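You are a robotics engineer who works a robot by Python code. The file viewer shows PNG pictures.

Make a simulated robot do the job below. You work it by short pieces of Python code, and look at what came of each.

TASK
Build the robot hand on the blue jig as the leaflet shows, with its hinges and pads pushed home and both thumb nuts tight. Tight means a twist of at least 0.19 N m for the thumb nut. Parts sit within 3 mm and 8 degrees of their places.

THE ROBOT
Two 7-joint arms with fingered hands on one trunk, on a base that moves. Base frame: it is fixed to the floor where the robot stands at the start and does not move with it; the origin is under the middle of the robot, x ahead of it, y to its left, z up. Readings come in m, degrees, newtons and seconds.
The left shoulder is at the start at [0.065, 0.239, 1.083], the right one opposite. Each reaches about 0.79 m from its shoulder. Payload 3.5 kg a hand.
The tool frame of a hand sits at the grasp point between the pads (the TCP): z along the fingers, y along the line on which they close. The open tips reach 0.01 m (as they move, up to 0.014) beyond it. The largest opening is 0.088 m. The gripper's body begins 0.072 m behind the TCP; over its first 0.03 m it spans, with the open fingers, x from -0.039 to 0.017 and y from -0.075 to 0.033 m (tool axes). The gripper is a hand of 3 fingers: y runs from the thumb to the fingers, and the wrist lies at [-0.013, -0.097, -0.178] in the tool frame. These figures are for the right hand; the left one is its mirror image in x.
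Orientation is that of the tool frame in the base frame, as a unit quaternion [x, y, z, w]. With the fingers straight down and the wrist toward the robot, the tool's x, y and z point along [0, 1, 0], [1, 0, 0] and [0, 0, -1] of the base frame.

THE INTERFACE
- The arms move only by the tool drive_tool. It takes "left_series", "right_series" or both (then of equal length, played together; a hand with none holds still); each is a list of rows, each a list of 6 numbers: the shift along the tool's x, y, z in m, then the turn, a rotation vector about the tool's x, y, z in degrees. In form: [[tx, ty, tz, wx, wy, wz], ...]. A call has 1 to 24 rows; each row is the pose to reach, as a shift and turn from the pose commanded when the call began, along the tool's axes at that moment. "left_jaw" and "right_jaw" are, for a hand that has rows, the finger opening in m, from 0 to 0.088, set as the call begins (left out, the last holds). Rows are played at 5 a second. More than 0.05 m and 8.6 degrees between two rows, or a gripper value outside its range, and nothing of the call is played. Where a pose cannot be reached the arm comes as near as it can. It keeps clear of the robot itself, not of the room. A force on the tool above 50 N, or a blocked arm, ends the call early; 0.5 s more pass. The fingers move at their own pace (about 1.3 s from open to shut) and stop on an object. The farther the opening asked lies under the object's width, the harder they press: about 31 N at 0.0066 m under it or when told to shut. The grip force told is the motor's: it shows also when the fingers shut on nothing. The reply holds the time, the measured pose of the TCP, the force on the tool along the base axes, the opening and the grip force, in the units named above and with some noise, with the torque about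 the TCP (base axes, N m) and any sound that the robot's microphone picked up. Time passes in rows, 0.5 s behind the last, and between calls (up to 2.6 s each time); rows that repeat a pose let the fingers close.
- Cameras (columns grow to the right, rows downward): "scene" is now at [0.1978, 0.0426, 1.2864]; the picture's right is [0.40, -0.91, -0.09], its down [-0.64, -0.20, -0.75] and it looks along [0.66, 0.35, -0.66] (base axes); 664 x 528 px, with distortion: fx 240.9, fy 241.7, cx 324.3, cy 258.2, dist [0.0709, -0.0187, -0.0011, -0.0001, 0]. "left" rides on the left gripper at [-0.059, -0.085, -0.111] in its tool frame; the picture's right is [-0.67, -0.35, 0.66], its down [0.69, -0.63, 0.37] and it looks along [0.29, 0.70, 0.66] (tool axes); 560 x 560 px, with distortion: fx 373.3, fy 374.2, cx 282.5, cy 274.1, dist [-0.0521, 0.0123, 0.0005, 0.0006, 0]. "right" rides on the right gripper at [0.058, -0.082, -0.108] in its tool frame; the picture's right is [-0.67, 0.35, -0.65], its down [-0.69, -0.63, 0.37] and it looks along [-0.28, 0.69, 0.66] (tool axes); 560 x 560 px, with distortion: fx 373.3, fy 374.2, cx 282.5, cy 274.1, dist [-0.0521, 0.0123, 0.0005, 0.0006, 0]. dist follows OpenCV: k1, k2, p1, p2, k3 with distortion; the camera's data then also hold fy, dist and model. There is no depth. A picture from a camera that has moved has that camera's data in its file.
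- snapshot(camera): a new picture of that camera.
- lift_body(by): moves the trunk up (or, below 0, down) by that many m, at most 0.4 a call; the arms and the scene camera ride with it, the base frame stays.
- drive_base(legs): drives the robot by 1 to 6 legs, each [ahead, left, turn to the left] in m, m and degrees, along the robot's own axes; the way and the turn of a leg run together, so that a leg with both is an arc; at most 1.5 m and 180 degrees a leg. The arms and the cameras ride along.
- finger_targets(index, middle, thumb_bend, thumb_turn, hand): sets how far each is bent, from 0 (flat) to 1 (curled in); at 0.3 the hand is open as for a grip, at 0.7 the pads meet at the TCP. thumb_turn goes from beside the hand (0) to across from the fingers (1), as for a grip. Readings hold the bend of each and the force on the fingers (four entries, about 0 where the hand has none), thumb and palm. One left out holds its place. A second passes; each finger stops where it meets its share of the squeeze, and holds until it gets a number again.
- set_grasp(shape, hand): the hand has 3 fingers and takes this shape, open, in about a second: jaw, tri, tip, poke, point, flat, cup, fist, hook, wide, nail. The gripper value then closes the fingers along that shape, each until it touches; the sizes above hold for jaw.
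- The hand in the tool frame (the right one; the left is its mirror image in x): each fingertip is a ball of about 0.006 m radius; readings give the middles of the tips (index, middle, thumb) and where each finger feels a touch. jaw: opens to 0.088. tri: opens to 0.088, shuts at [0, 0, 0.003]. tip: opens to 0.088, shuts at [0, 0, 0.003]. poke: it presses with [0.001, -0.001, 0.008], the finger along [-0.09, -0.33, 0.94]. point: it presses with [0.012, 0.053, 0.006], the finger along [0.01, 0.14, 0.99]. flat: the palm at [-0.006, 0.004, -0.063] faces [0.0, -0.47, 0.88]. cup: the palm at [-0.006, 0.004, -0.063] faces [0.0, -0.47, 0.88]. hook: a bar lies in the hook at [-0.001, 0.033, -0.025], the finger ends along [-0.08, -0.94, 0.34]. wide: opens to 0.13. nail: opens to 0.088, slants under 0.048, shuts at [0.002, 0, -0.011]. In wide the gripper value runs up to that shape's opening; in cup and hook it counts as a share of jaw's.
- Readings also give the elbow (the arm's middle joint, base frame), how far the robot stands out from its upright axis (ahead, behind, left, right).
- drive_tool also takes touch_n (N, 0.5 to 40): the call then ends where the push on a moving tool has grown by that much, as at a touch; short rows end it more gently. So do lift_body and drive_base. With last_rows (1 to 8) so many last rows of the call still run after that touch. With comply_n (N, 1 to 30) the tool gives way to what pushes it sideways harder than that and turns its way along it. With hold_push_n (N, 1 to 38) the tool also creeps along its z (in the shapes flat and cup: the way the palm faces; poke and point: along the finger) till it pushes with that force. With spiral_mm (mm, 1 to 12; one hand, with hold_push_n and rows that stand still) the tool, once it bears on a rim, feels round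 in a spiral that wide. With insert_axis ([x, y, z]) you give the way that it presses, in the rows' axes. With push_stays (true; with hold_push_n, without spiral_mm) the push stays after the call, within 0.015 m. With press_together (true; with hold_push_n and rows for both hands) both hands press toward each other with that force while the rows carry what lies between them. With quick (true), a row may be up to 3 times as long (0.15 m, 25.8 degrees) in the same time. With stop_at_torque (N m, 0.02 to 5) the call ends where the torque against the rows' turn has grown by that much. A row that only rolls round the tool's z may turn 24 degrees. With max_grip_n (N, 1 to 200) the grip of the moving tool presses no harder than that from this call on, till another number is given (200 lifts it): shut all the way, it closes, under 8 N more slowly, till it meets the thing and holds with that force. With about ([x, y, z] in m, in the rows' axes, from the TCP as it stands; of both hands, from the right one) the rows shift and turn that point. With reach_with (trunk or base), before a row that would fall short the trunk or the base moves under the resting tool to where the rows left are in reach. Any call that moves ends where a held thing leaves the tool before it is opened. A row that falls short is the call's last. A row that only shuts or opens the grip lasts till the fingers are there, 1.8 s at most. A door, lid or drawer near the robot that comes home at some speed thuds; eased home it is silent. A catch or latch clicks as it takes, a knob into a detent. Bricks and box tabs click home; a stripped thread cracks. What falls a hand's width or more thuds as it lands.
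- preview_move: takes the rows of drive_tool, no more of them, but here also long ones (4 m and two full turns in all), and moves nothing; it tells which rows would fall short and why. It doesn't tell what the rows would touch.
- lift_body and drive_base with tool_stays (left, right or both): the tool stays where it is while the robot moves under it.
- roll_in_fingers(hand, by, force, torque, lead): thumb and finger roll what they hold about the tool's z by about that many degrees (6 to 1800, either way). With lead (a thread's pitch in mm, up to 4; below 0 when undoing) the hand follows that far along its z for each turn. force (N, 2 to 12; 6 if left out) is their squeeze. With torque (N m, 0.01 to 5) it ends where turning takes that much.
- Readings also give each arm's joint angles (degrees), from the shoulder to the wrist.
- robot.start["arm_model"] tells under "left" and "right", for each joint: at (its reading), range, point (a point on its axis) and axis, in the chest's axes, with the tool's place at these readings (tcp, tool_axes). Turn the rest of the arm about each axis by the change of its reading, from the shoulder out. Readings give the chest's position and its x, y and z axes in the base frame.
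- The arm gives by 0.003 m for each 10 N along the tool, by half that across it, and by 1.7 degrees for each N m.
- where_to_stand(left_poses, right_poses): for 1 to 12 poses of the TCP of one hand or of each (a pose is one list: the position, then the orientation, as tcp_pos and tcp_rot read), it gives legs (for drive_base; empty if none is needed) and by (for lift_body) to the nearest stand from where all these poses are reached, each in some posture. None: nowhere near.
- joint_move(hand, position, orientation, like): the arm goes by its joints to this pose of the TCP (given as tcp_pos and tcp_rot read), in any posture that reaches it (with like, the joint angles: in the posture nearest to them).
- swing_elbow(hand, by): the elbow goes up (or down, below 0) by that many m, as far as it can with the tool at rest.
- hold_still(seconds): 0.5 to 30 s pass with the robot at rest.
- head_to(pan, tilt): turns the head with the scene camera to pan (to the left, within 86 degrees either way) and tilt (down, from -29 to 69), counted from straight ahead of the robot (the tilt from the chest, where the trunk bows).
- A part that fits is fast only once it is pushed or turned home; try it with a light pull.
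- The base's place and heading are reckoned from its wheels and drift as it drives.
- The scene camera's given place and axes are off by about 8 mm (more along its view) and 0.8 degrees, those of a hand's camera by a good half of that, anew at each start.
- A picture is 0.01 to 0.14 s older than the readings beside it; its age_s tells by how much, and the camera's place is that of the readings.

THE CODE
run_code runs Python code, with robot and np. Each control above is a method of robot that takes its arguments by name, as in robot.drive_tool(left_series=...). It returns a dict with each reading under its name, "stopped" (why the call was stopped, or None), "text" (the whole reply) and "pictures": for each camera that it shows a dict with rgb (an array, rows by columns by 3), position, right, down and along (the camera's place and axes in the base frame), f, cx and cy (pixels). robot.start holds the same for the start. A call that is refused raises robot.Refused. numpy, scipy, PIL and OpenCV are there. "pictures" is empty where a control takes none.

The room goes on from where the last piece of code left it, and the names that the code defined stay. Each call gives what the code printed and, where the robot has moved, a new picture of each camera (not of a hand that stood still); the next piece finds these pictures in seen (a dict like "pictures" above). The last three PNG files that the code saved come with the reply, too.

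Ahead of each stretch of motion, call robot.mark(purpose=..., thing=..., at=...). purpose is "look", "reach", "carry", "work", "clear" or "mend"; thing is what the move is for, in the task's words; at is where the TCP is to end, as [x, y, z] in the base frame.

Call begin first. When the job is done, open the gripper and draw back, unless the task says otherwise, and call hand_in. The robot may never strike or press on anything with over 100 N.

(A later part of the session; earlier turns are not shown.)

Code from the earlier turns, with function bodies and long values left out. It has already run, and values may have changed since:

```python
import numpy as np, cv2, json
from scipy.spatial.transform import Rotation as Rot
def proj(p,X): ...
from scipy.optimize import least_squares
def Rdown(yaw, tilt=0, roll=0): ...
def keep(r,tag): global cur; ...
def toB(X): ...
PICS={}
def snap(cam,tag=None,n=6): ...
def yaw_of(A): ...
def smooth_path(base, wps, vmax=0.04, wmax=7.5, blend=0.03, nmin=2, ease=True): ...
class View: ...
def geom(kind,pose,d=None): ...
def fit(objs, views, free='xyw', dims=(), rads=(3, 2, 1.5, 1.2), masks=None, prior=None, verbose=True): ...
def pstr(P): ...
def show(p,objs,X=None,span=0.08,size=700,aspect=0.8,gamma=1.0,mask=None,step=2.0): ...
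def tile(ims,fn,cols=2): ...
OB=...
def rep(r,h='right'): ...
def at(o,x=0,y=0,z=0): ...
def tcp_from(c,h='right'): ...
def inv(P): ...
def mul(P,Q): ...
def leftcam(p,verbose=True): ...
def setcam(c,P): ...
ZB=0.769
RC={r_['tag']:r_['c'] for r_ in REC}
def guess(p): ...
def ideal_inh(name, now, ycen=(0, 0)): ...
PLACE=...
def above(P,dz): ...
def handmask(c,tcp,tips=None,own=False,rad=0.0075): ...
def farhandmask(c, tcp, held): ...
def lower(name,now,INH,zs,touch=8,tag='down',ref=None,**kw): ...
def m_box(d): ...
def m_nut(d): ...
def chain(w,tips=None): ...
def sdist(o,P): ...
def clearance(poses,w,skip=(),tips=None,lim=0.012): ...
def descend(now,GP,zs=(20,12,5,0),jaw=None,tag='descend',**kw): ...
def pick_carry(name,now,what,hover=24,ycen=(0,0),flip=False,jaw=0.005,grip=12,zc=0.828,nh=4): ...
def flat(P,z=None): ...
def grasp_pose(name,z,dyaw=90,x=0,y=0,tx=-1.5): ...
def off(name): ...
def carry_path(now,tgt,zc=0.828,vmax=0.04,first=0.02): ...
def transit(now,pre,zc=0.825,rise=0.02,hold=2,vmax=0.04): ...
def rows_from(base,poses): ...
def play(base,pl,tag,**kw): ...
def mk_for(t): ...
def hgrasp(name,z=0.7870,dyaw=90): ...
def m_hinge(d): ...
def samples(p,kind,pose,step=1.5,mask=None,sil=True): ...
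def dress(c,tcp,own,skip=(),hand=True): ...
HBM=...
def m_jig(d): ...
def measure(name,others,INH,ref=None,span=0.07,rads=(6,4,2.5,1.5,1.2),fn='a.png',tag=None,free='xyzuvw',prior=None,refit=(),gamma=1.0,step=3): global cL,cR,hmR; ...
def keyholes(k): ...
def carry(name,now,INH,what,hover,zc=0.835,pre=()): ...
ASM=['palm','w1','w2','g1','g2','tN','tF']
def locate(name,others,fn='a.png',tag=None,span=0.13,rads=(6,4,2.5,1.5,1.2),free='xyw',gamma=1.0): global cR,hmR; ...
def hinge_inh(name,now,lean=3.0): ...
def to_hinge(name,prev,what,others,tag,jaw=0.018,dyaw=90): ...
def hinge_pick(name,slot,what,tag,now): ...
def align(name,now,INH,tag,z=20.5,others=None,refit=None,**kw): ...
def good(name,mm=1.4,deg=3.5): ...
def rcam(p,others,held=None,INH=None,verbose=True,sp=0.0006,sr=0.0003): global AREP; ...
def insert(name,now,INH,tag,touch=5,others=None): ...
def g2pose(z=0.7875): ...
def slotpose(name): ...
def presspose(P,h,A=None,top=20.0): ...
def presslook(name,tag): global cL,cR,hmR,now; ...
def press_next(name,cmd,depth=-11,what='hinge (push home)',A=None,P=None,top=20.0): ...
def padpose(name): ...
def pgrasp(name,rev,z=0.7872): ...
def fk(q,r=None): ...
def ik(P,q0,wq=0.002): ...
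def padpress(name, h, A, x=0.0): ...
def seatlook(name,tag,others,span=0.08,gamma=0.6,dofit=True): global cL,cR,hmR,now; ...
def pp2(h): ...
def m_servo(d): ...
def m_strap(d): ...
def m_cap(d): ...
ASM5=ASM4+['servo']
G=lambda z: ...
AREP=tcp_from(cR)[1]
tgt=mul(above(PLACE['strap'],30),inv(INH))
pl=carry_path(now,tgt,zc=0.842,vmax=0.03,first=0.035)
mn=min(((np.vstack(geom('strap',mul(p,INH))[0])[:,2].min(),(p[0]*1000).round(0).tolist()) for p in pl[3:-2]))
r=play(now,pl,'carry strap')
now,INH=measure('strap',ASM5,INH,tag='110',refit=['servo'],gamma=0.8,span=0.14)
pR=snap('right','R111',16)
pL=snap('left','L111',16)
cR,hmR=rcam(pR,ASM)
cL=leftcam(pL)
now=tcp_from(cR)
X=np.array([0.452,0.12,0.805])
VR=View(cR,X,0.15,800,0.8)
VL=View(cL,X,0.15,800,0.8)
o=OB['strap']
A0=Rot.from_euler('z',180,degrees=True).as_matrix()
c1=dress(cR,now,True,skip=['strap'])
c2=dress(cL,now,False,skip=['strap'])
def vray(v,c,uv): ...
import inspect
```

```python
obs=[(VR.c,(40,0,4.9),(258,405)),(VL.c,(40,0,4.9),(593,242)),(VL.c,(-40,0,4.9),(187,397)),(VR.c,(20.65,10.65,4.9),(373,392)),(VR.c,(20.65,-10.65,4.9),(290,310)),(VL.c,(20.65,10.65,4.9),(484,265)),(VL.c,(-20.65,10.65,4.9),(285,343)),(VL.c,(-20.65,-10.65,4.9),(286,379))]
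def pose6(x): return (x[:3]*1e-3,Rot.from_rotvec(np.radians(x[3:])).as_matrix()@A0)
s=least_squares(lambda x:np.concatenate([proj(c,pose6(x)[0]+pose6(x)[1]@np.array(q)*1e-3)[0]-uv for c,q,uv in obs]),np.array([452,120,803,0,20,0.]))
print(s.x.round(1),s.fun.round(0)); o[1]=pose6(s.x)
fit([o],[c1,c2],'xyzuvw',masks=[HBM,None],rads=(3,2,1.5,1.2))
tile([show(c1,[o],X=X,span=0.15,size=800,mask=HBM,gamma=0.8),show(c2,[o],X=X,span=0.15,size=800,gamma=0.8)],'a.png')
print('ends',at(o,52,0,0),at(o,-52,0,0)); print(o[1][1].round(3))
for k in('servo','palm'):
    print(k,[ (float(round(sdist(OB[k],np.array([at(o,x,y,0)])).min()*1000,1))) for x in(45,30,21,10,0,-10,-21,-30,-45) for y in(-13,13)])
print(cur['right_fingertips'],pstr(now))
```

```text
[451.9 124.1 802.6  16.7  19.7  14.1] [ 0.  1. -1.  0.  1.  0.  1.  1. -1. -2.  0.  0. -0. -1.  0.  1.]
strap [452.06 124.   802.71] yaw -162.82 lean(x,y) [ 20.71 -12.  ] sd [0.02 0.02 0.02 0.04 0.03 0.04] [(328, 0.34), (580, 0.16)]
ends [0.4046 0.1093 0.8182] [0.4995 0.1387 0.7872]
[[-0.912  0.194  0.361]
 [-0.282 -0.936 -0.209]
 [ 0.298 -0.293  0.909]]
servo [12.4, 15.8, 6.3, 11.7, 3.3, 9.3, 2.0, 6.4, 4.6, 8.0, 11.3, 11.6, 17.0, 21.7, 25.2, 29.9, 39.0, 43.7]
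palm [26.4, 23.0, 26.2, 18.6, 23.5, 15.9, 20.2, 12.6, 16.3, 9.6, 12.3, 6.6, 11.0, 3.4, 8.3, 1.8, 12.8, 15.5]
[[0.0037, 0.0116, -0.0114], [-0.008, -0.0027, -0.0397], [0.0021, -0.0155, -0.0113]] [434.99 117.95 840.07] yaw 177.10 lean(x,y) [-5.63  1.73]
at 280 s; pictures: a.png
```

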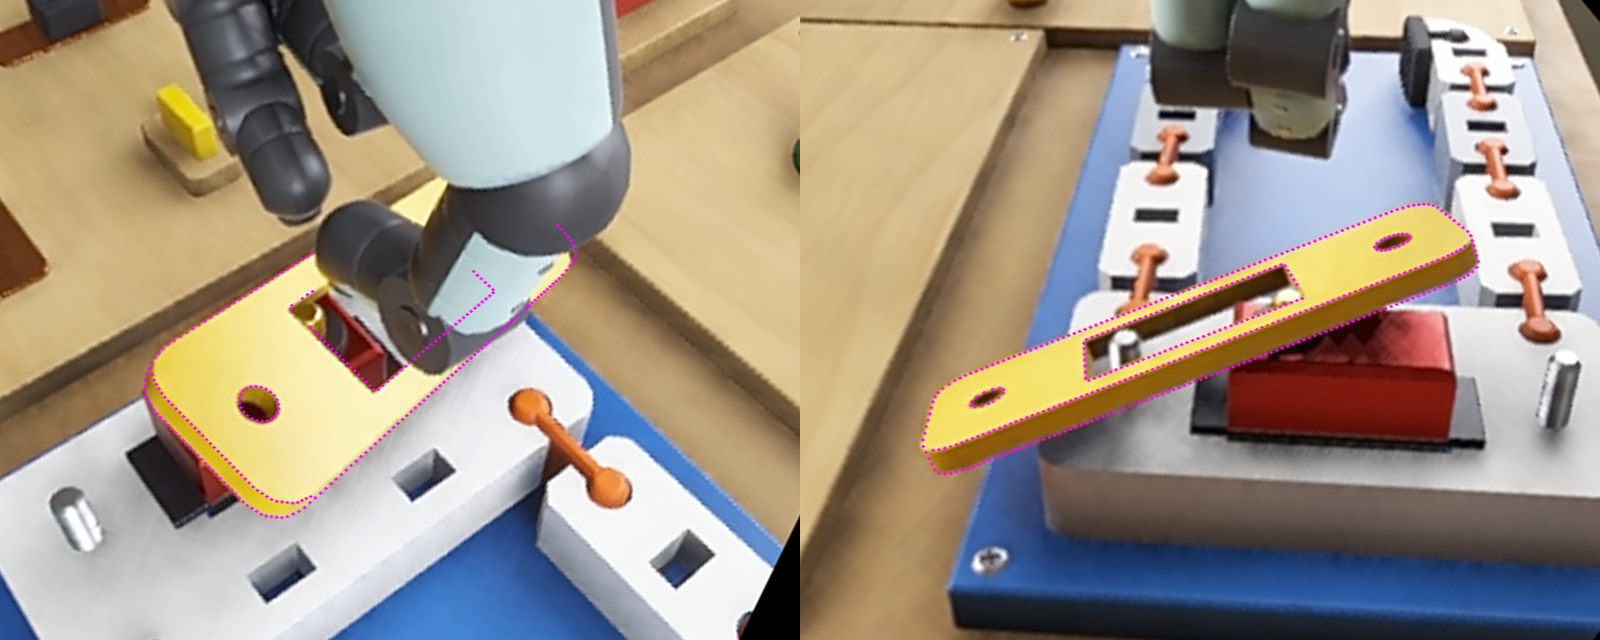

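```python
S=OB['strap'][1]; AG=S[1]@np.diag([1,-1,-1.]); print(yaw_of(AG),AG.round(2))
def sgr(back=0,X=11.0): return (at(OB['strap'],X,0,2.6+3.0+back)+AG[:,0]*0.002+AG[:,1]*0.0005,AG)
now=(now[0],AREP)
for w in(0.088,0.07,0.05,0.03): print('here',w,clearance([now],w,lim=0.03))
for b in(20,12,6,0): print(b,pstr(sgr(b)),clearance([sgr(b)],0.047,lim=0.02))
print('closed',clearance([sgr(0)],0.031,skip=['strap'],lim=0.02))
pl=smooth_path(now,[sgr(20)],vmax=0.02); print(len(pl),[clearance([p],0.06,lim=0.015) for p in pl])
print(robot.preview_move(right_series=rows_from(now,pl+[sgr(10),sgr(0)]))['text'][:200])
q=np.array(cur['right_joint angles'])
for P in pl+[sgr(0)]: q,e=ik(P,q)
print(q.round(0),e,fk(q)[2])
```

```text
101.69693134491799 [[-0.91 -0.19 -0.36]
 [-0.28  0.94  0.21]
 [ 0.3   0.29 -0.91]]
here 0.088 {'strap': 22.8}
here 0.07 {'servo': 22.6, 'strap': 21.1}
here 0.05 {'servo': 21.9, 'strap': 12.3}
here 0.03 {'servo': 17.6, 'strap': 9.8}
20 [449.36 115.44 829.99] yaw -162.82 lean(x,y) [-20.71  12.  ] {'h6': 19.8, 'servo': 18.7, 'strap': 10.7}
12 [446.47 117.12 822.72] yaw -162.82 lean(x,y) [-20.71  12.  ] {'palm': 14.8, 'w1': 14.6, 'h6': 14.1, 'servo': 13.8, 'strap': 6.2}
6 [444.3  118.38 817.27] yaw -162.82 lean(x,y) [-20.71  12.  ] {'palm': 9.3, 'w1': 9.1, 'jig': 17.1, 'h6': 12.7, 'servo': 9.4, 'strap': 6.2}
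0 [442.13 119.63 811.82] yaw -162.82 lean(x,y) [-20.71  12.  ] {'palm': 3.9, 'w1': 5.6, 'jig': 11.7, 'h6': 11.9, 'servo': 8.3, 'strap': 6.1}
closed {'palm': 6.2, 'w1': 9.9, 'jig': 14.0, 'h6': 14.1, 'servo': 1.6}
5 [{}, {}, {'strap': 14.8}, {'strap': 12.1}, {'strap': 12.7}]
every row is in reach
right fingertips at the last pose, as now bent (base frame): [[0.459, 0.654, 0.826], [0.483, 0.648, 0.848], [0.467, 0.64, 0.821]]
[ 70.   9. -63.  48. 140. -78. -45.] 0.001044075810792491 [ 0.3391 -0.2012  1.0108]
at 280 s; pictures: scene
```

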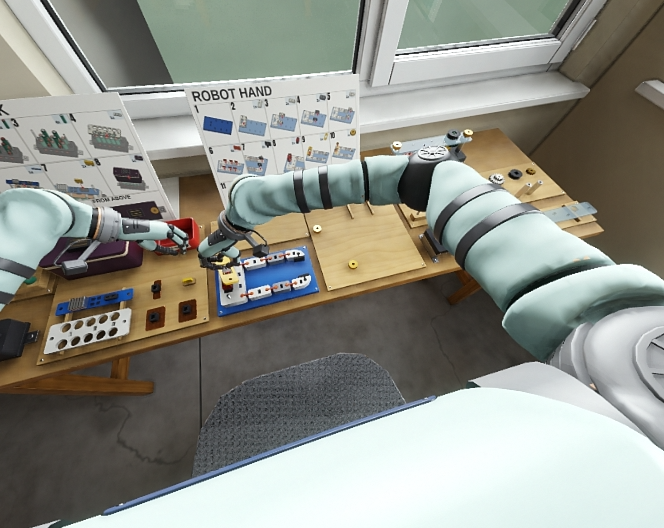

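```python
robot.mark(purpose='mend',thing='yellow strap (slipped onto the servo)',at=list(toB(sgr(0)[0])))
r=keep(robot.set_grasp(shape='jaw',hand='right'),'jaw'); rep(r)
pl=smooth_path(now,[sgr(18)],vmax=0.02)
r=play(now,pl,'over strap',right_jaw=0.048)
def relook(name,others,tag,span=0.15,X=None,rads=(3,2,1.5,1.2)):
    global cR,cL,hmR
    pR=snap('right','R'+tag,8); pL=snap('left','L'+tag,8); o=OB[name]; P0=o[1]
    cR,hmR=rcam(pR,others); cL=leftcam(pL,False); now=tcp_from(cR)
    c1=dress(cR,now,True,skip=[name]); c2=dress(cL,now,False,skip=[name])
    fit([o],[c1,c2],'xyzuvw',masks=[HBM,None],rads=rads); print('moved',((o[1][0]-P0[0])*1000).round(1),'tcp',pstr(now),'| in tool',pstr(mul(inv(now),o[1])))
    tile([show(c1,[o],X=X,span=span,size=750,mask=HBM,gamma=0.8),show(c2,[o],X=X,span=span,size=750,gamma=0.8)],'a.png'); return now
now=relook('strap',ASM,'112'); print('wanted',pstr(sgr(18)))
```

```text
t 281.4 stop: None | tcp [433.1 116.3 842.6] yaw 86.70 lean [-4.94  1.86] F [-0.2  0.   1. ] M [0. 0. 0.] w 0.0788 grip 0.0 
   ff [0.0, 0.0, 0.0, 0.0, 0.0, 0.1] tips [[4.2, 44.5, 3.8], [-8.5, 42.7, 4.9], [-0.2, -47.7, 1.6]] q [81.5, 24.2, -81.4, 84.9, 103.8, -47.9, -2.2]
t 283.3 stop: None | tcp [446.4 113.6 830.6] yaw 101.78 lean [-20.87  12.46] F [1.2 0.  0.4] M [-0.01  0.   -0.02] w 0.0485 grip 0.1 
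   ff [0.0, 0.0, 0.0, 0.1, 0.1, 0.0] tips [[4.7, 29.4, 3.9], [-9.2, 31.0, 3.5], [0.4, -29.3, 2.5]] q [70.7, 13.0, -63.7, 53.4, 142.4, -77.8, -43.1]
   extra {"right joints allow a turn about the tool's z of": [50.0, -20.0]}
cam vs reported [ 2.1  0.9  0.4 -5.2 -3.5  2.2]
strap [451.83 123.99 802.85] yaw -162.87 lean(x,y) [ 20.73 -12.01] sd [0.02 0.02 0.01 0.04 0.02 0.03] [(433, 0.15), (509, 0.15)]
moved [-0.2 -0.   0.1] tcp [447.22 115.4  829.92] yaw -162.60 lean(x,y) [-20.48  12.18] | in tool [-14.56  -0.9   24.8 ] yaw 0.37 lean(x,y) [-0.29  0.09]
wanted [448.41 115.85 828.31] yaw -162.82 lean(x,y) [-20.71  12.  ]
at 283 s; pictures: scene, right, a.png
```

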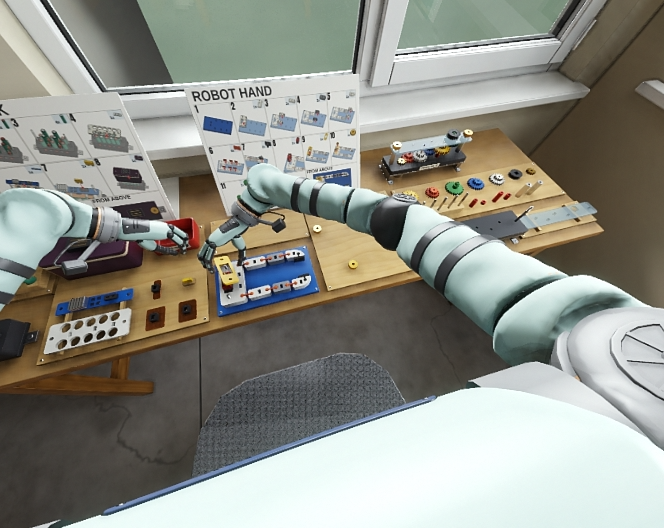

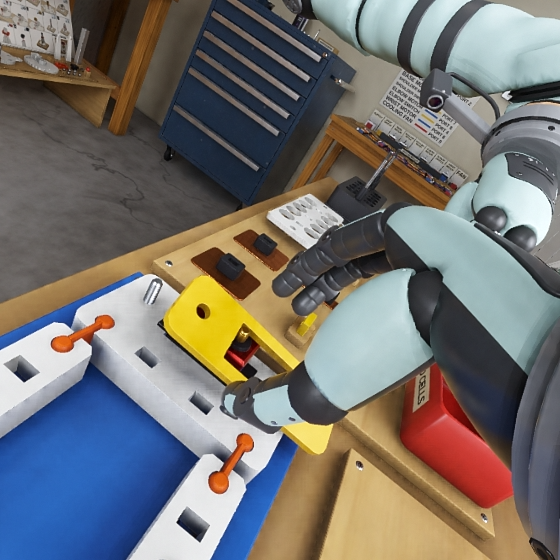

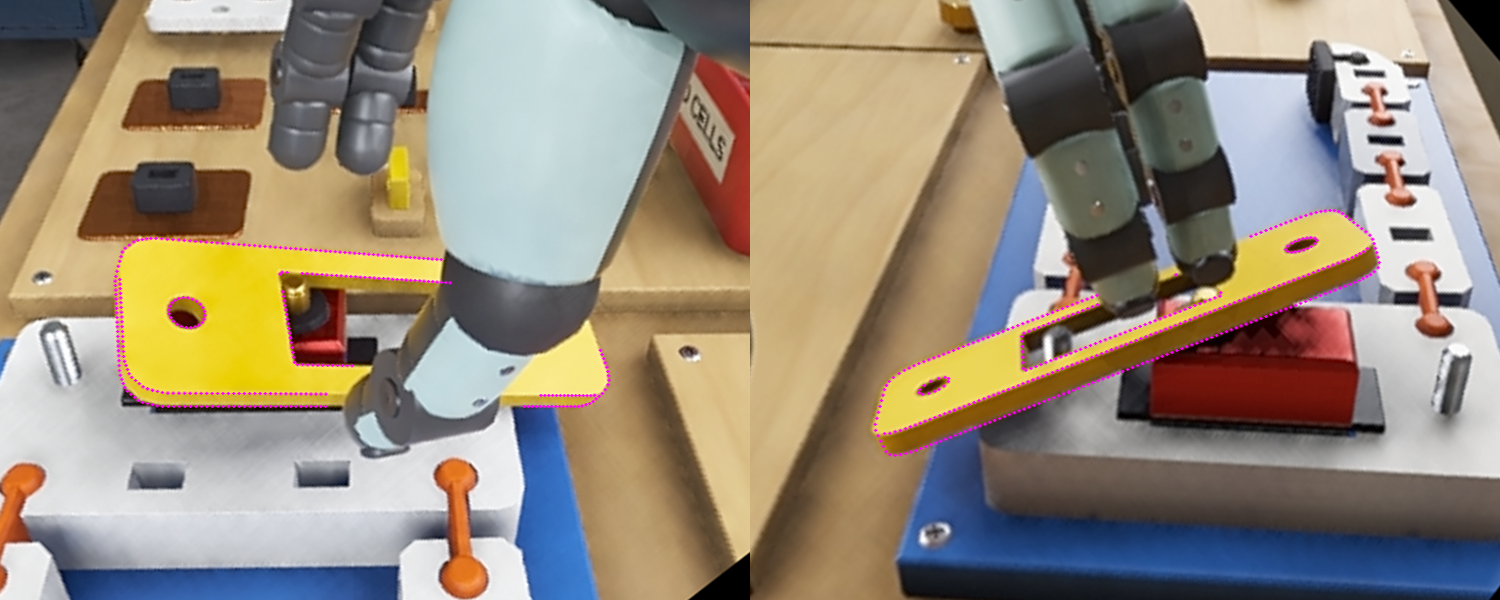

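```python
now=(now[0],AREP); AG=OB['strap'][1][1]@np.diag([1,-1,-1.])
r=play(now,[sgr(b) for b in(13,6,2,0)],'down to strap',touch_n=6)
now=relook('strap',ASM,'113',span=0.1)
```

```text
t 284.5 stop: None | tcp [442.6 117.5 813.1] yaw 101.30 lean [-20.71  11.69] F [ 0.3  0.3 -1. ] M [-0.02  0.    0.01] w 0.0485 grip 0.1 
   ff [0.0, 0.0, 0.1, 0.0, 0.1, 0.0] tips [[4.7, 29.4, 3.9], [-8.9, 30.1, 3.6], [-0.3, -30.9, 2.6]] q [69.6, 11.2, -64.2, 51.1, 140.8, -76.9, -44.1]
   extra {"right joints allow a turn about the tool's z of": [50.0, -20.0]}
cam vs reported [ 1.2 -0.2  0.1 -3.9 -5.8  1.1]
strap [451.78 124.01 802.87] yaw -162.88 lean(x,y) [ 20.71 -12.05] sd [0.02 0.02 0.01 0.04 0.02 0.03] [(450, 0.16), (372, 0.15)]
moved [-0.  0.  0.] tcp [443.19 118.67 811.76] yaw -163.36 lean(x,y) [-20.41  11.51] | in tool [-11.96   0.89   6.12] yaw -0.42 lean(x,y) [-0.2  -0.63]
at 284 s; pictures: scene, right, a.png
```

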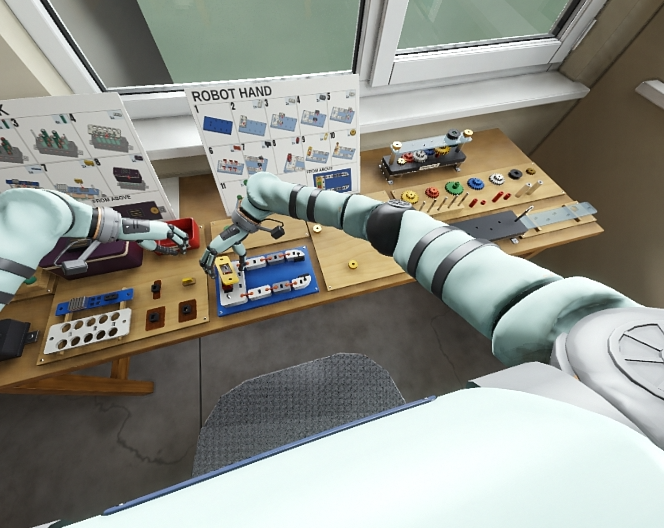

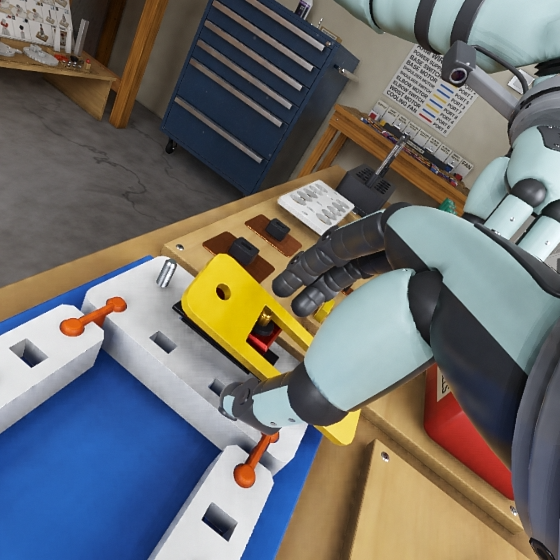

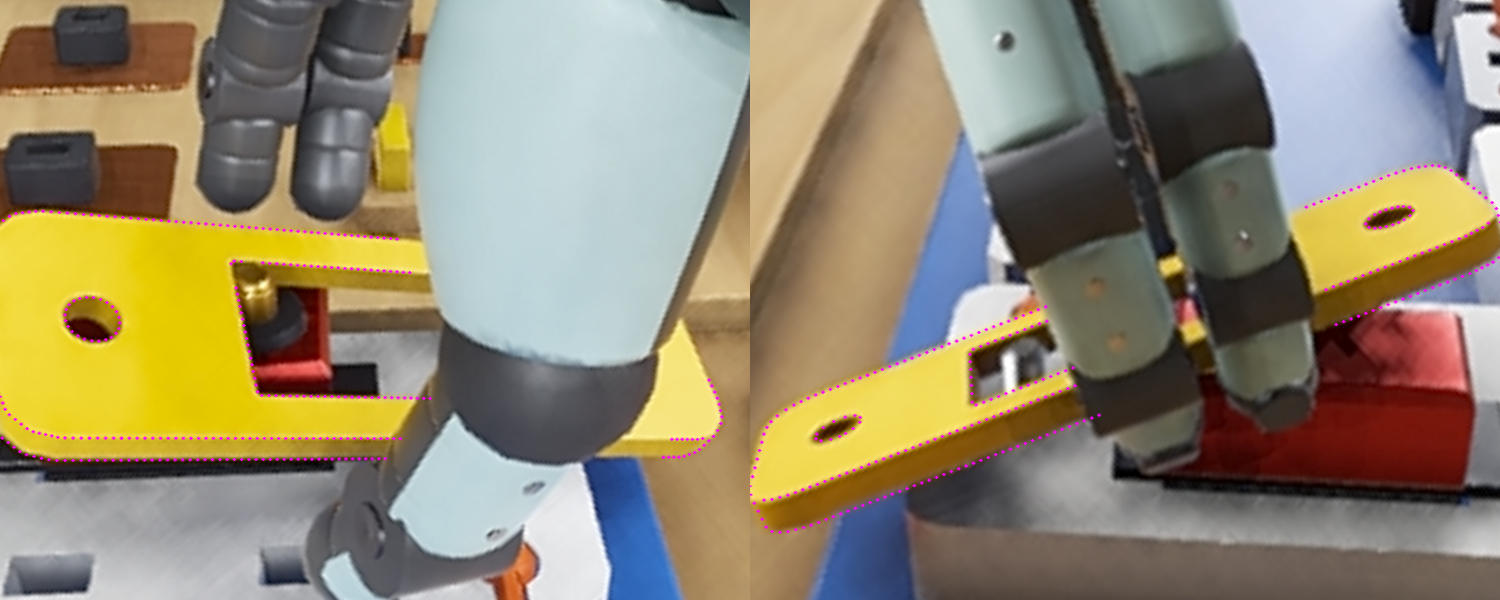

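```python
now=(now[0],AREP); n2=(now[0]+now[1]@np.array([0,0.0013,0.0011]),now[1])
r=play(now,[n2,n2],'close strap',right_jaw=0.018,max_grip_n=10)
now=relook('strap',ASM,'114',span=0.1,rads=(5,3,2,1.5,1.2)); INH=mul(inv(now),OB['strap'][1])
```

```text
t 285.3 stop: None | tcp [441.6 118.5 812.4] yaw 101.30 lean [-20.71  11.69] F [-1.1 -0.6 -0.7] M [-0.01 -0.02  0.  ] w 0.031 grip 9.8 
   ff [1.7, 0.8, 0.0, 0.0, 2.4, 0.0] tips [[5.1, 21.1, 4.0], [-9.8, 21.6, 2.6], [-0.7, -23.3, 3.1]] q [69.6, 11.0, -64.2, 51.0, 140.7, -76.8, -44.2]
   extra {'right_touch': [[0.0043, 0.0158, 0.0042], [-0.0093, 0.0157, 0.004], [0.0008, -0.0179, 0.0027]], "right joints allow a turn about the tool's z of": [50.0, -10.0]}
cam vs reported [ 1.2  0.1 -0.9 -2.2 -5.4  1. ]
strap [451.22 122.87 803.03] yaw -163.57 lean(x,y) [ 20.61 -11.98] sd [0.02 0.02 0.01 0.04 0.02 0.03] [(459, 0.16), (372, 0.19)]
moved [-0.6 -1.1  0.2] tcp [442.72 120.03 811.26] yaw -163.32 lean(x,y) [-20.39  11.47] | in tool [-11.    -1.26   5.06] yaw 0.29 lean(x,y) [-0.12 -0.59]
at 285 s; pictures: scene, right, a.png
```

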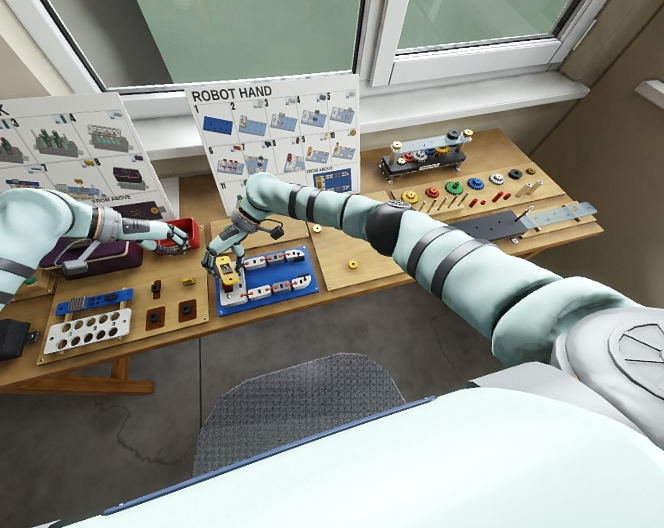

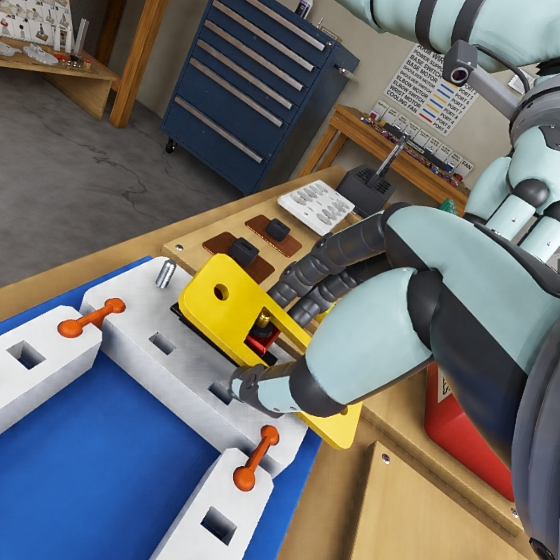

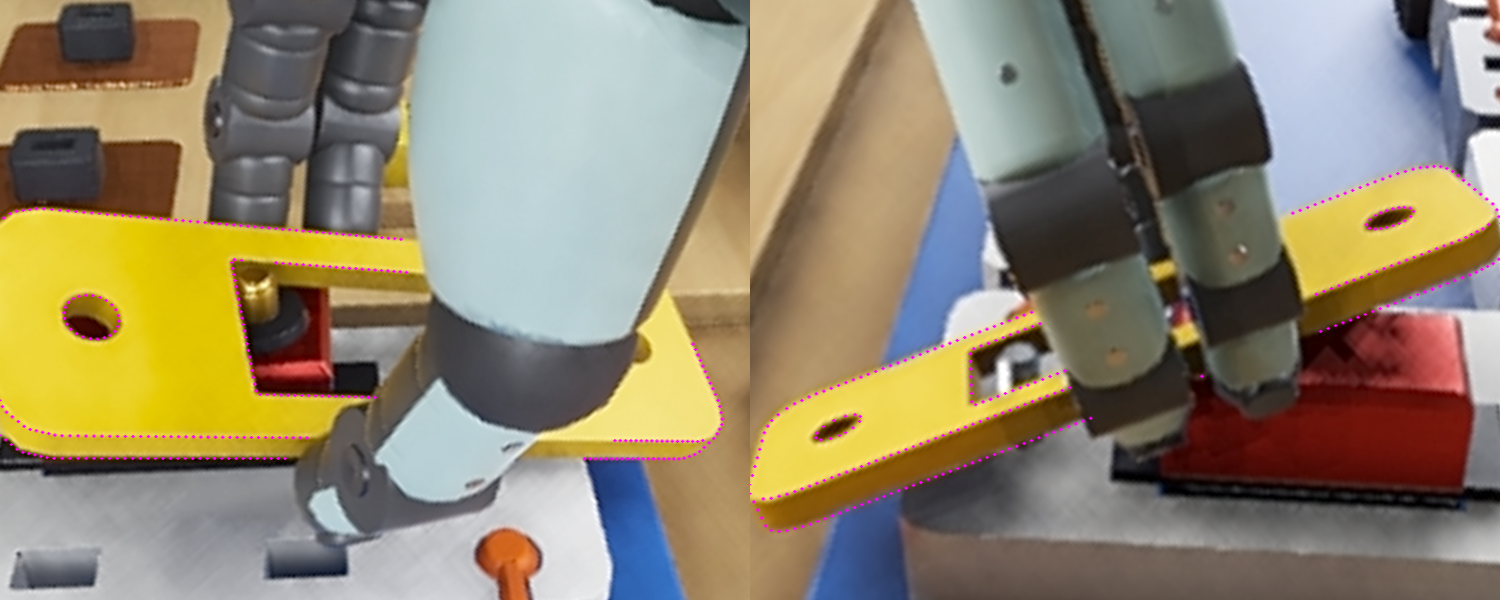

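```python
xs,ys=np.meshgrid(np.linspace(-51,51,52),np.linspace(-16.8,16.8,15)); m=~((abs(xs)<20.6)&(abs(ys)<10.6))&(np.hypot(abs(xs)-40,ys)>3.4)
SP=np.c_[xs[m],ys[m],0*xs[m]]; e=np.array([[x,s*10.65,0] for x in np.linspace(-20.6,20.6,21) for s in(1,-1)]+[[s*20.65,y,0] for y in np.linspace(-10.6,10.6,11) for s in(1,-1)])
SP=np.vstack([SP,e,e+[0,0,4.9]])*1e-3
def sclear(P): Q=SP@P[1].T+P[0]; return [float(round(sdist(OB[k],Q).min()*1000,1)) for k in('servo','palm')]
now=(now[0],AREP); INH=mul(inv(now),OB['strap'][1])
P0=OB['strap'][1]; PT=above(PLACE['strap'],21)
sp=smooth_path(P0,[above(P0,12),((P0[0]+PT[0])/2*[1,1,0]+[0,0,0.822],Rot.from_matrix([P0[1],PT[1]]).mean().as_matrix()),above(PT,6),PT],vmax=0.011,wmax=5,blend=0.005)
print(len(sp),[sclear(P) for P in [P0]+sp])
pl=[mul(P,inv(INH)) for P in sp]; print(clearance(pl,0.031,skip=['strap']))
robot.mark(purpose='carry',thing='yellow strap',at=list(toB(mul(above(PLACE['strap'],3),inv(INH))[0])))
if min(min(sclear(P)) for P in sp[1:])>1.5:
    r=play(now,pl,'level strap')
    now,INH=measure('strap',ASM5,INH,tag='115',gamma=0.8,span=0.14)
```

```text
9 [[-0.1, 0.6], [1.2, 3.2], [5.9, 4.6], [7.4, 6.5], [8.9, 8.8], [10.0, 10.9], [9.7, 11.9], [9.0, 13.1], [7.7, 12.6], [3.8, 8.6]]
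{'palm': 10.8, 'servo': 5.8}
t 287.5 stop: None | tcp [412.3 125.  819.7] yaw 91.36 lean [-0.34  0.03] F [-0.6  0.2 -0.5] M [ 0.03 -0.03  0.01] w 0.0305 grip 9.6 
   ff [5.8, 3.5, 0.0, 0.0, 9.1, 0.0] tips [[4.3, 21.1, 3.5], [-9.8, 20.8, 2.4], [0.2, -20.8, 1.6]] q [82.8, 22.0, -86.7, 87.3, 95.8, -43.8, -0.3]
   extra {'right_touch': [[0.0047, 0.0168, 0.003], [-0.0099, 0.0174, 0.0028], [-0.0004, -0.0173, 0.0017]], "right joints allow a turn about the tool's z of": [120.0, -80.0]}
cam vs reported [ 2.2 -0.2 -1.1 -5.1 -1.9  3.7]
strap [424.51 125.36 814.14] yaw -179.73 lean(x,y) [1.4  0.01] sd [0.02 0.01 0.01 0.05 0.02 0.03] [(452, 0.25), (453, 0.17)]
OFF its place (W axes): [-0.66  0.27 21.86] yaw -0.61 lean(x,y) [1.4  0.01] | tcp [413.2 125.9 818.8]
   in tool [-11.3  -0.9   4.7]
at 287 s; pictures: scene, right, a.png
```

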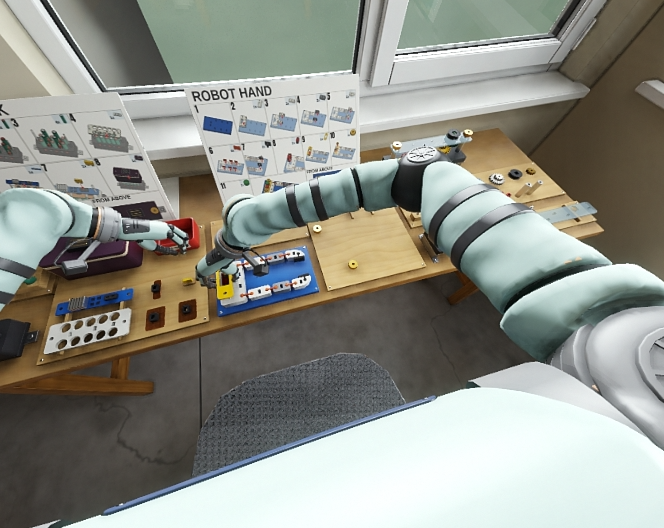

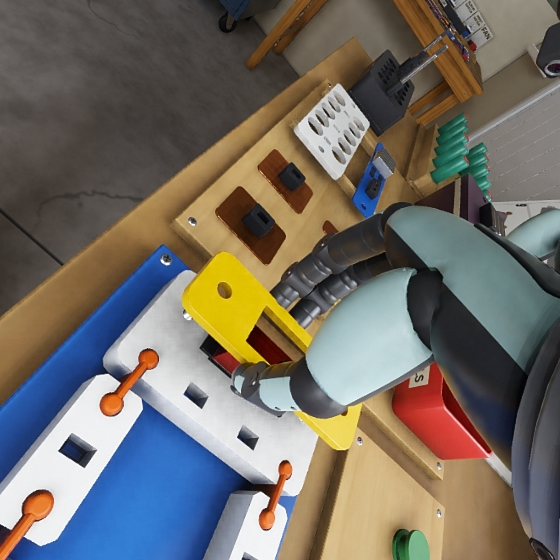

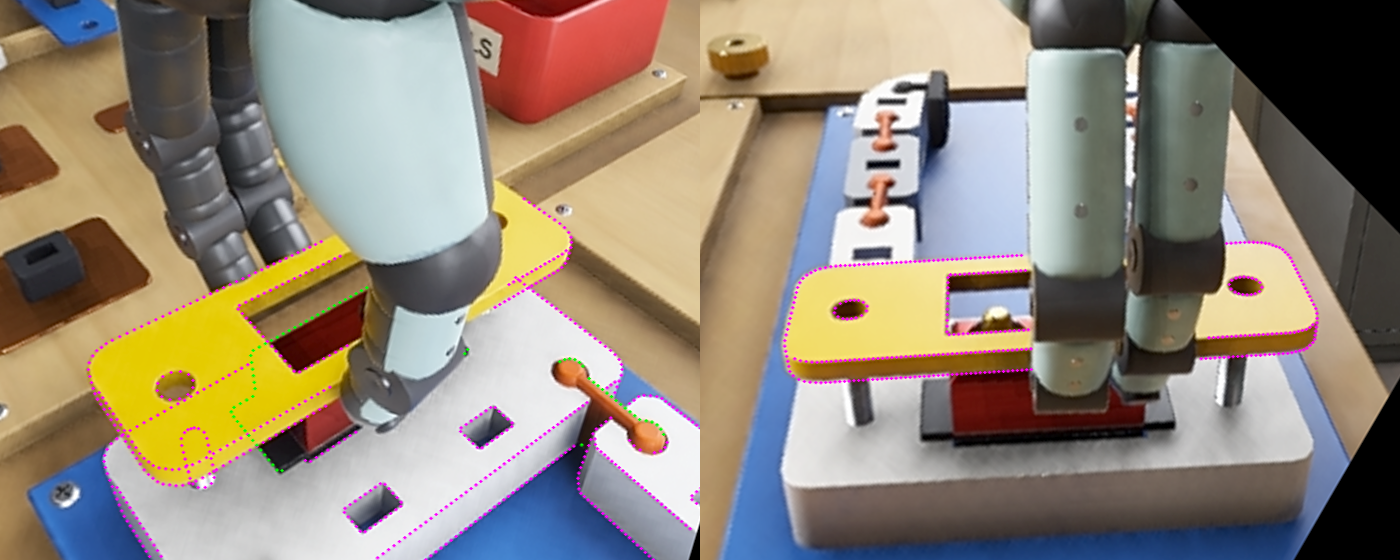

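```python
now,INH=align('strap',now,INH,'116',z=16.2,others=ASM5,refit=[],gamma=0.8,span=0.14)
if good('strap',0.9,1.0):
    r,last=lower('strap',now,INH,[15,13.3,11.5,9.3,6.8,4.5,3.2],touch=4)
    now,INH=measure('strap',ASM5,INH,tag='117',rads=(3,2,1.5),span=0.14,gamma=0.8)
```

```text
t 288.5 stop: None | tcp [413.  125.5 813.4] yaw 91.94 lean [ 0.99 -0.44] F [ 0.2  0.5 -0.1] M [ 0.   -0.03  0.03] w 0.0305 grip 10.1 
   ff [5.7, 3.4, 0.0, 0.1, 9.1, 0.0] tips [[4.3, 21.1, 3.5], [-9.8, 20.8, 2.4], [0.2, -20.8, 1.6]] q [82.6, 21.4, -87.3, 87.1, 93.6, -43.5, 0.1]
   extra {'right_touch': [[0.0044, 0.0174, 0.0026], [-0.01, 0.0165, 0.0035], [0.0005, -0.0168, 0.0021]], "right joints allow a turn about the tool's z of": [120.0, -80.0]}
cam vs reported [ 2.3  0.1  0.7 -5.8 -0.3  1.8]
strap [424.97 125.84 808.33] yaw -179.20 lean(x,y) [0.06 0.44] sd [0.02 0.01 0.01 0.05 0.03 0.03] [(454, 0.27), (446, 0.17)]
OFF its place (W axes): [-0.2   0.75 16.04] yaw -0.09 lean(x,y) [0.06 0.44] | tcp [413.6 126.4 812.7]
   in tool [-11.3  -0.9   4.6]
t 290.4 stop: None | tcp [412.6 122.5 801. ] yaw 91.82 lean [1.15 0.  ] F [-0.3  0.6  0.4] M [-0.01 -0.02  0.  ] w 0.0305 grip 10.7 
   ff [5.8, 3.4, 0.0, 0.0, 9.1, 0.1] tips [[4.3, 21.1, 3.5], [-9.8, 20.8, 2.4], [0.2, -20.8, 1.6]] q [80.9, 21.0, -87.5, 85.8, 92.8, -42.4, -1.7]
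   extra {'right_touch': [[0.0048, 0.0172, 0.0031], [-0.0102, 0.0175, 0.0025], [0.0008, -0.0166, 0.0021]], "right joints allow a turn about the tool's z of": [130.0, -80.0]}
cam vs reported [ 1.6  0.  -1.  -4.4 -2.5  2.2]
strap [425.91 124.93 796.26] yaw -179.01 lean(x,y) [-0.07 -0.13] sd [0.02 0.02 0.02 0.06 0.03 0.03] [(378, 0.26), (367, 0.16)]
OFF its place (W axes): [ 0.74 -0.16  3.97] yaw 0.10 lean(x,y) [-0.07 -0.13] | tcp [414.5 125.4 800.7]
   in tool [-11.3  -0.8   4.7]
at 290 s; pictures: scene, right, a.png
```

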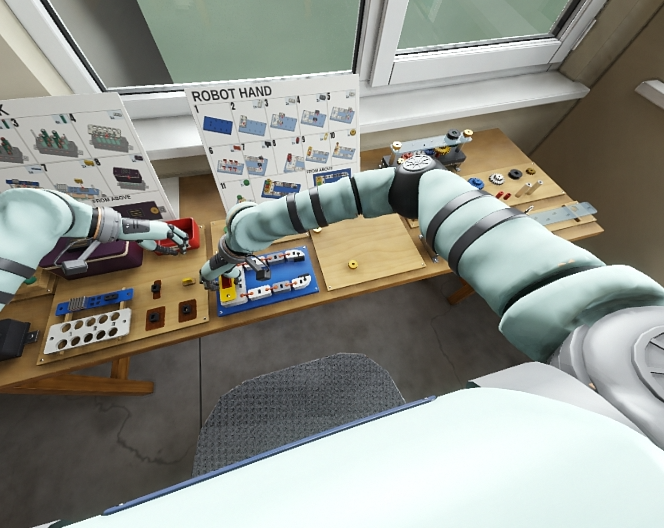

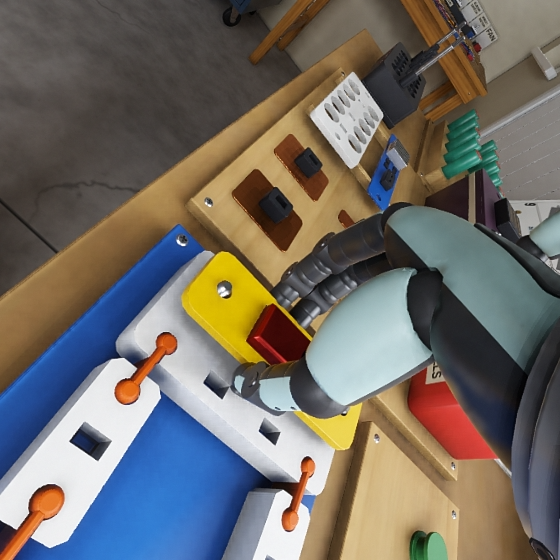

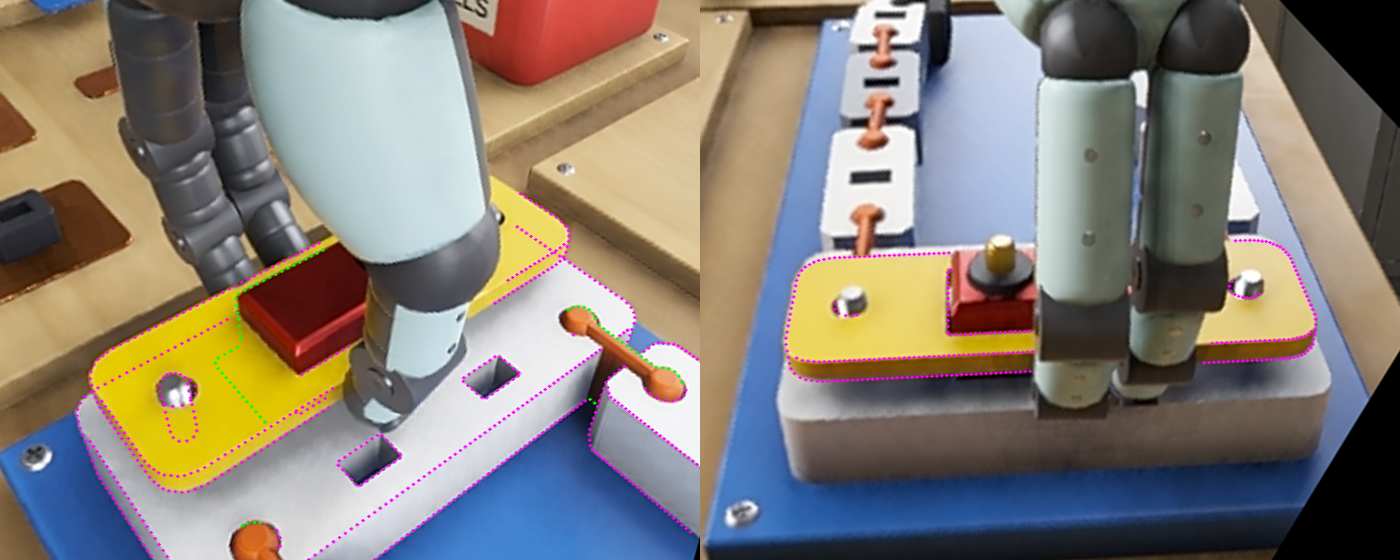

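```python
sv=(cR,cL,hmR,AREP); now_strap=now
for k in ['R73','R74','R102']:
    c,hm=rcam(PICS[k],ASM,verbose=False); RC[k]=dict(c)
cR,cL,hmR,AREP=sv
STN=at(OB['palm'],-27,-40,18); STF=at(OB['palm'],-27,40,18); print(STN,STF)
ims=[View(RC[k],STN+[0,0,0.008],0.025,380,1.0).im for k in('R73','R74','R75','R102')]
cand=sorted(RC,key=lambda k:np.linalg.norm(RC[k]['position']-OB['n2'][1][0])+(0 if (lambda u:(u>30).all() and (u<530).all() and not HBM[int(u[1]),int(u[0])])(proj(RC[k],OB['n2'][1][0])[0]) else 9))
print(HBM.dtype,HBM[10,10],HBM[400,500])
cand=[k for k in RC if (lambda u:(u>30).all() and (u<530).all())(proj(RC[k],OB['n1'][1][0])[0])]; cand.sort(key=lambda k:np.linalg.norm(RC[k]['position']-OB['n1'][1][0])); print(cand[:6])
ims+=[View(RC[k],OB['n1'][1][0]+[0,0,0.007],0.04,380,1.0,gamma=0.7).im for k in cand[:4]]
cand=[k for k in RC if (lambda u:(u>30).all() and (u<530).all())(proj(RC[k],OB['n2'][1][0])[0])]; cand.sort(key=lambda k:np.linalg.norm(RC[k]['position']-OB['n2'][1][0])); print(cand[:6])
ims+=[View(RC[k],OB['n2'][1][0]+[0,0,0.007],0.04,380,1.0,gamma=0.7).im for k in cand[:4]]
tile(ims,'a.png',cols=4)
```

```text
[0.3852 0.1245 0.7895] [0.4652 0.1257 0.7895]
bool False True
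['R28', 'R24', 'R27', 'R36', 'R23', 'R5']
['R11', 'R48', 'R32', 'R31', 'R19', 'R24']
at 290 s; pictures: a.png
```

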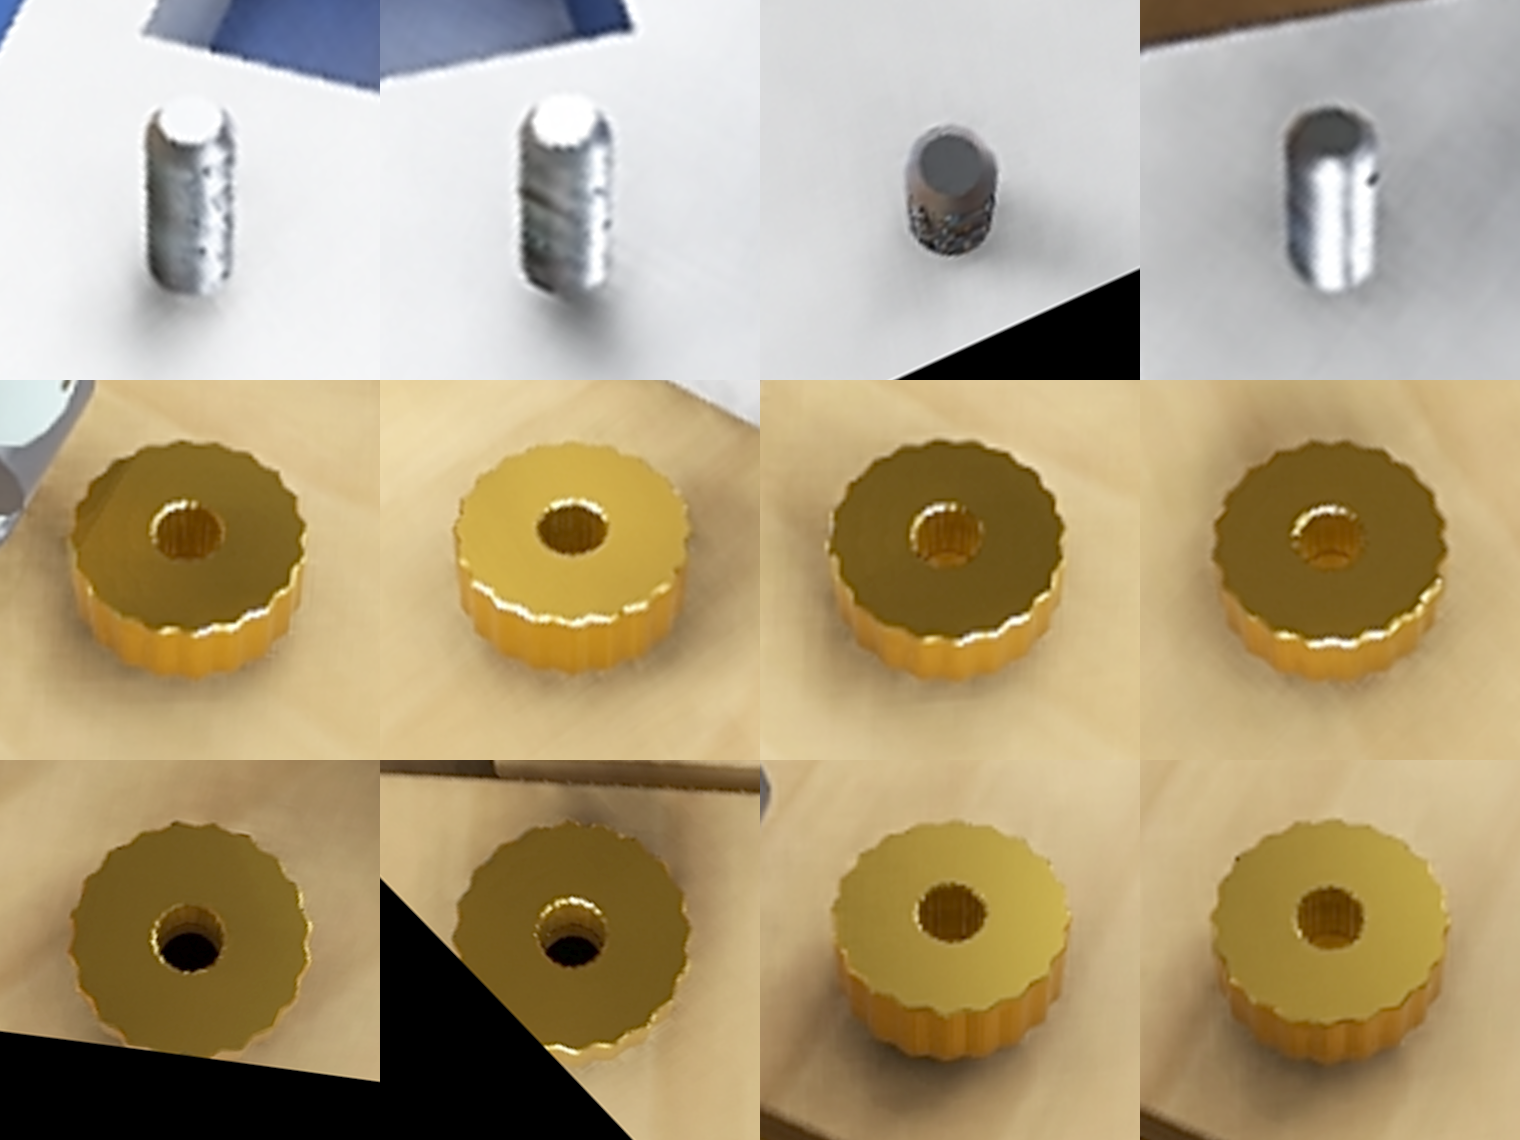

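```python
now=(now_strap[0],AREP); OB['strap'][1]=PLACE['strap']; ASM6=ASM5+['strap']
AN=Rdown(97); NG=lambda nm,h=0:(np.r_[OB[nm][1][0][:2],ZB+0.0122+h*1e-3]+AN[:,1]*0.001,AN)
pre=NG('n1',24)
robot.mark(purpose='reach',thing='first thumb nut',at=list(toB(NG('n1')[0])))
pl=[now,above(now,7)]+carry_path(above(now,7),pre,zc=0.838,first=0.026)
print(len(pl),clearance(pl[1:],0.046))
r=play(now,pl,'to n1',right_jaw=0.046)
r=keep(robot.set_grasp(shape='tip',hand='right'),'tip'); rep(r); print(r['right_bend'])
now=locate('n1',ASM+['jig','n2','p1','p2'],tag='118',span=0.12,free='xy')
o=seatlook('strap','119',ASM+['jig','n1','n2'],span=0.14,gamma=0.8)
```

```text
14 {'palm': 8.4, 'strap': 5.7}
t 295.4 stop: None | tcp [ 401.5 -190.3  804.5] yaw 96.70 lean [0.12 0.11] F [-0.1 -0.3  0.2] M [-0.03 -0.02 -0.01] w 0.0445 grip 0.0 
   ff [0.0, 0.0, 0.0, 0.0, 0.1, 0.0] tips [[4.4, 29.0, 2.3], [-9.8, 28.0, 4.0], [-0.1, -30.1, 2.4]] q [60.9, 70.1, -77.7, 107.6, 123.9, -50.2, -51.8]
   extra {"right joints allow a turn about the tool's z of": [20.0, -210.0]}
t 296.3 stop: None | tcp [ 401.4 -190.5  804.7] yaw 96.70 lean [0.12 0.11] F [0.8 0.3 0.4] M [-0.02  0.03  0.02] w 0.0846 grip 0.1 
   ff [0.0, 0.0, 0.0, 0.0, 0.0, 0.0] tips [[-0.4, 47.3, 3.0], [-7.4, -3.4, -35.5], [-0.4, -50.4, 1.2]] q [60.9, 70.2, -77.6, 107.6, 123.9, -50.2, -51.8]
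[0.32, 0.9, 0.33, 0.98]
cam vs reported [ 1.9  1.7 -1.8 -2.8 -2.   0.5]
nut [ 404.82 -190.1   769.01] yaw 0.00 lean(x,y) [0. 0.] sd [0.04 0.04] [(136, 0.37)]
moved [ 0.2 -0.6  0. ] tcp [ 403.3 -188.9  803.5] yaw 96.77 lean [0.3  0.06] | part in tool [-1.2 -1.4 34.5] dyaw -96.77
cam vs reported [ 1.9  1.7 -1.9 -2.7 -2.   0.6]
tcp [ 403.26 -188.92  803.41] yaw -173.22 lean(x,y) [0.31 0.07]
strap [425.97 124.9  792.14] yaw -178.67 lean(x,y) [0. 0.] sd [0.03 0.03 0.03 0.04] [(211, 0.27), (512, 0.18)]
off [ 0.8  -0.19 -0.15] yaw 0.45 lean(x,y) [0. 0.]
at 296 s; pictures: scene, right, a.png
```

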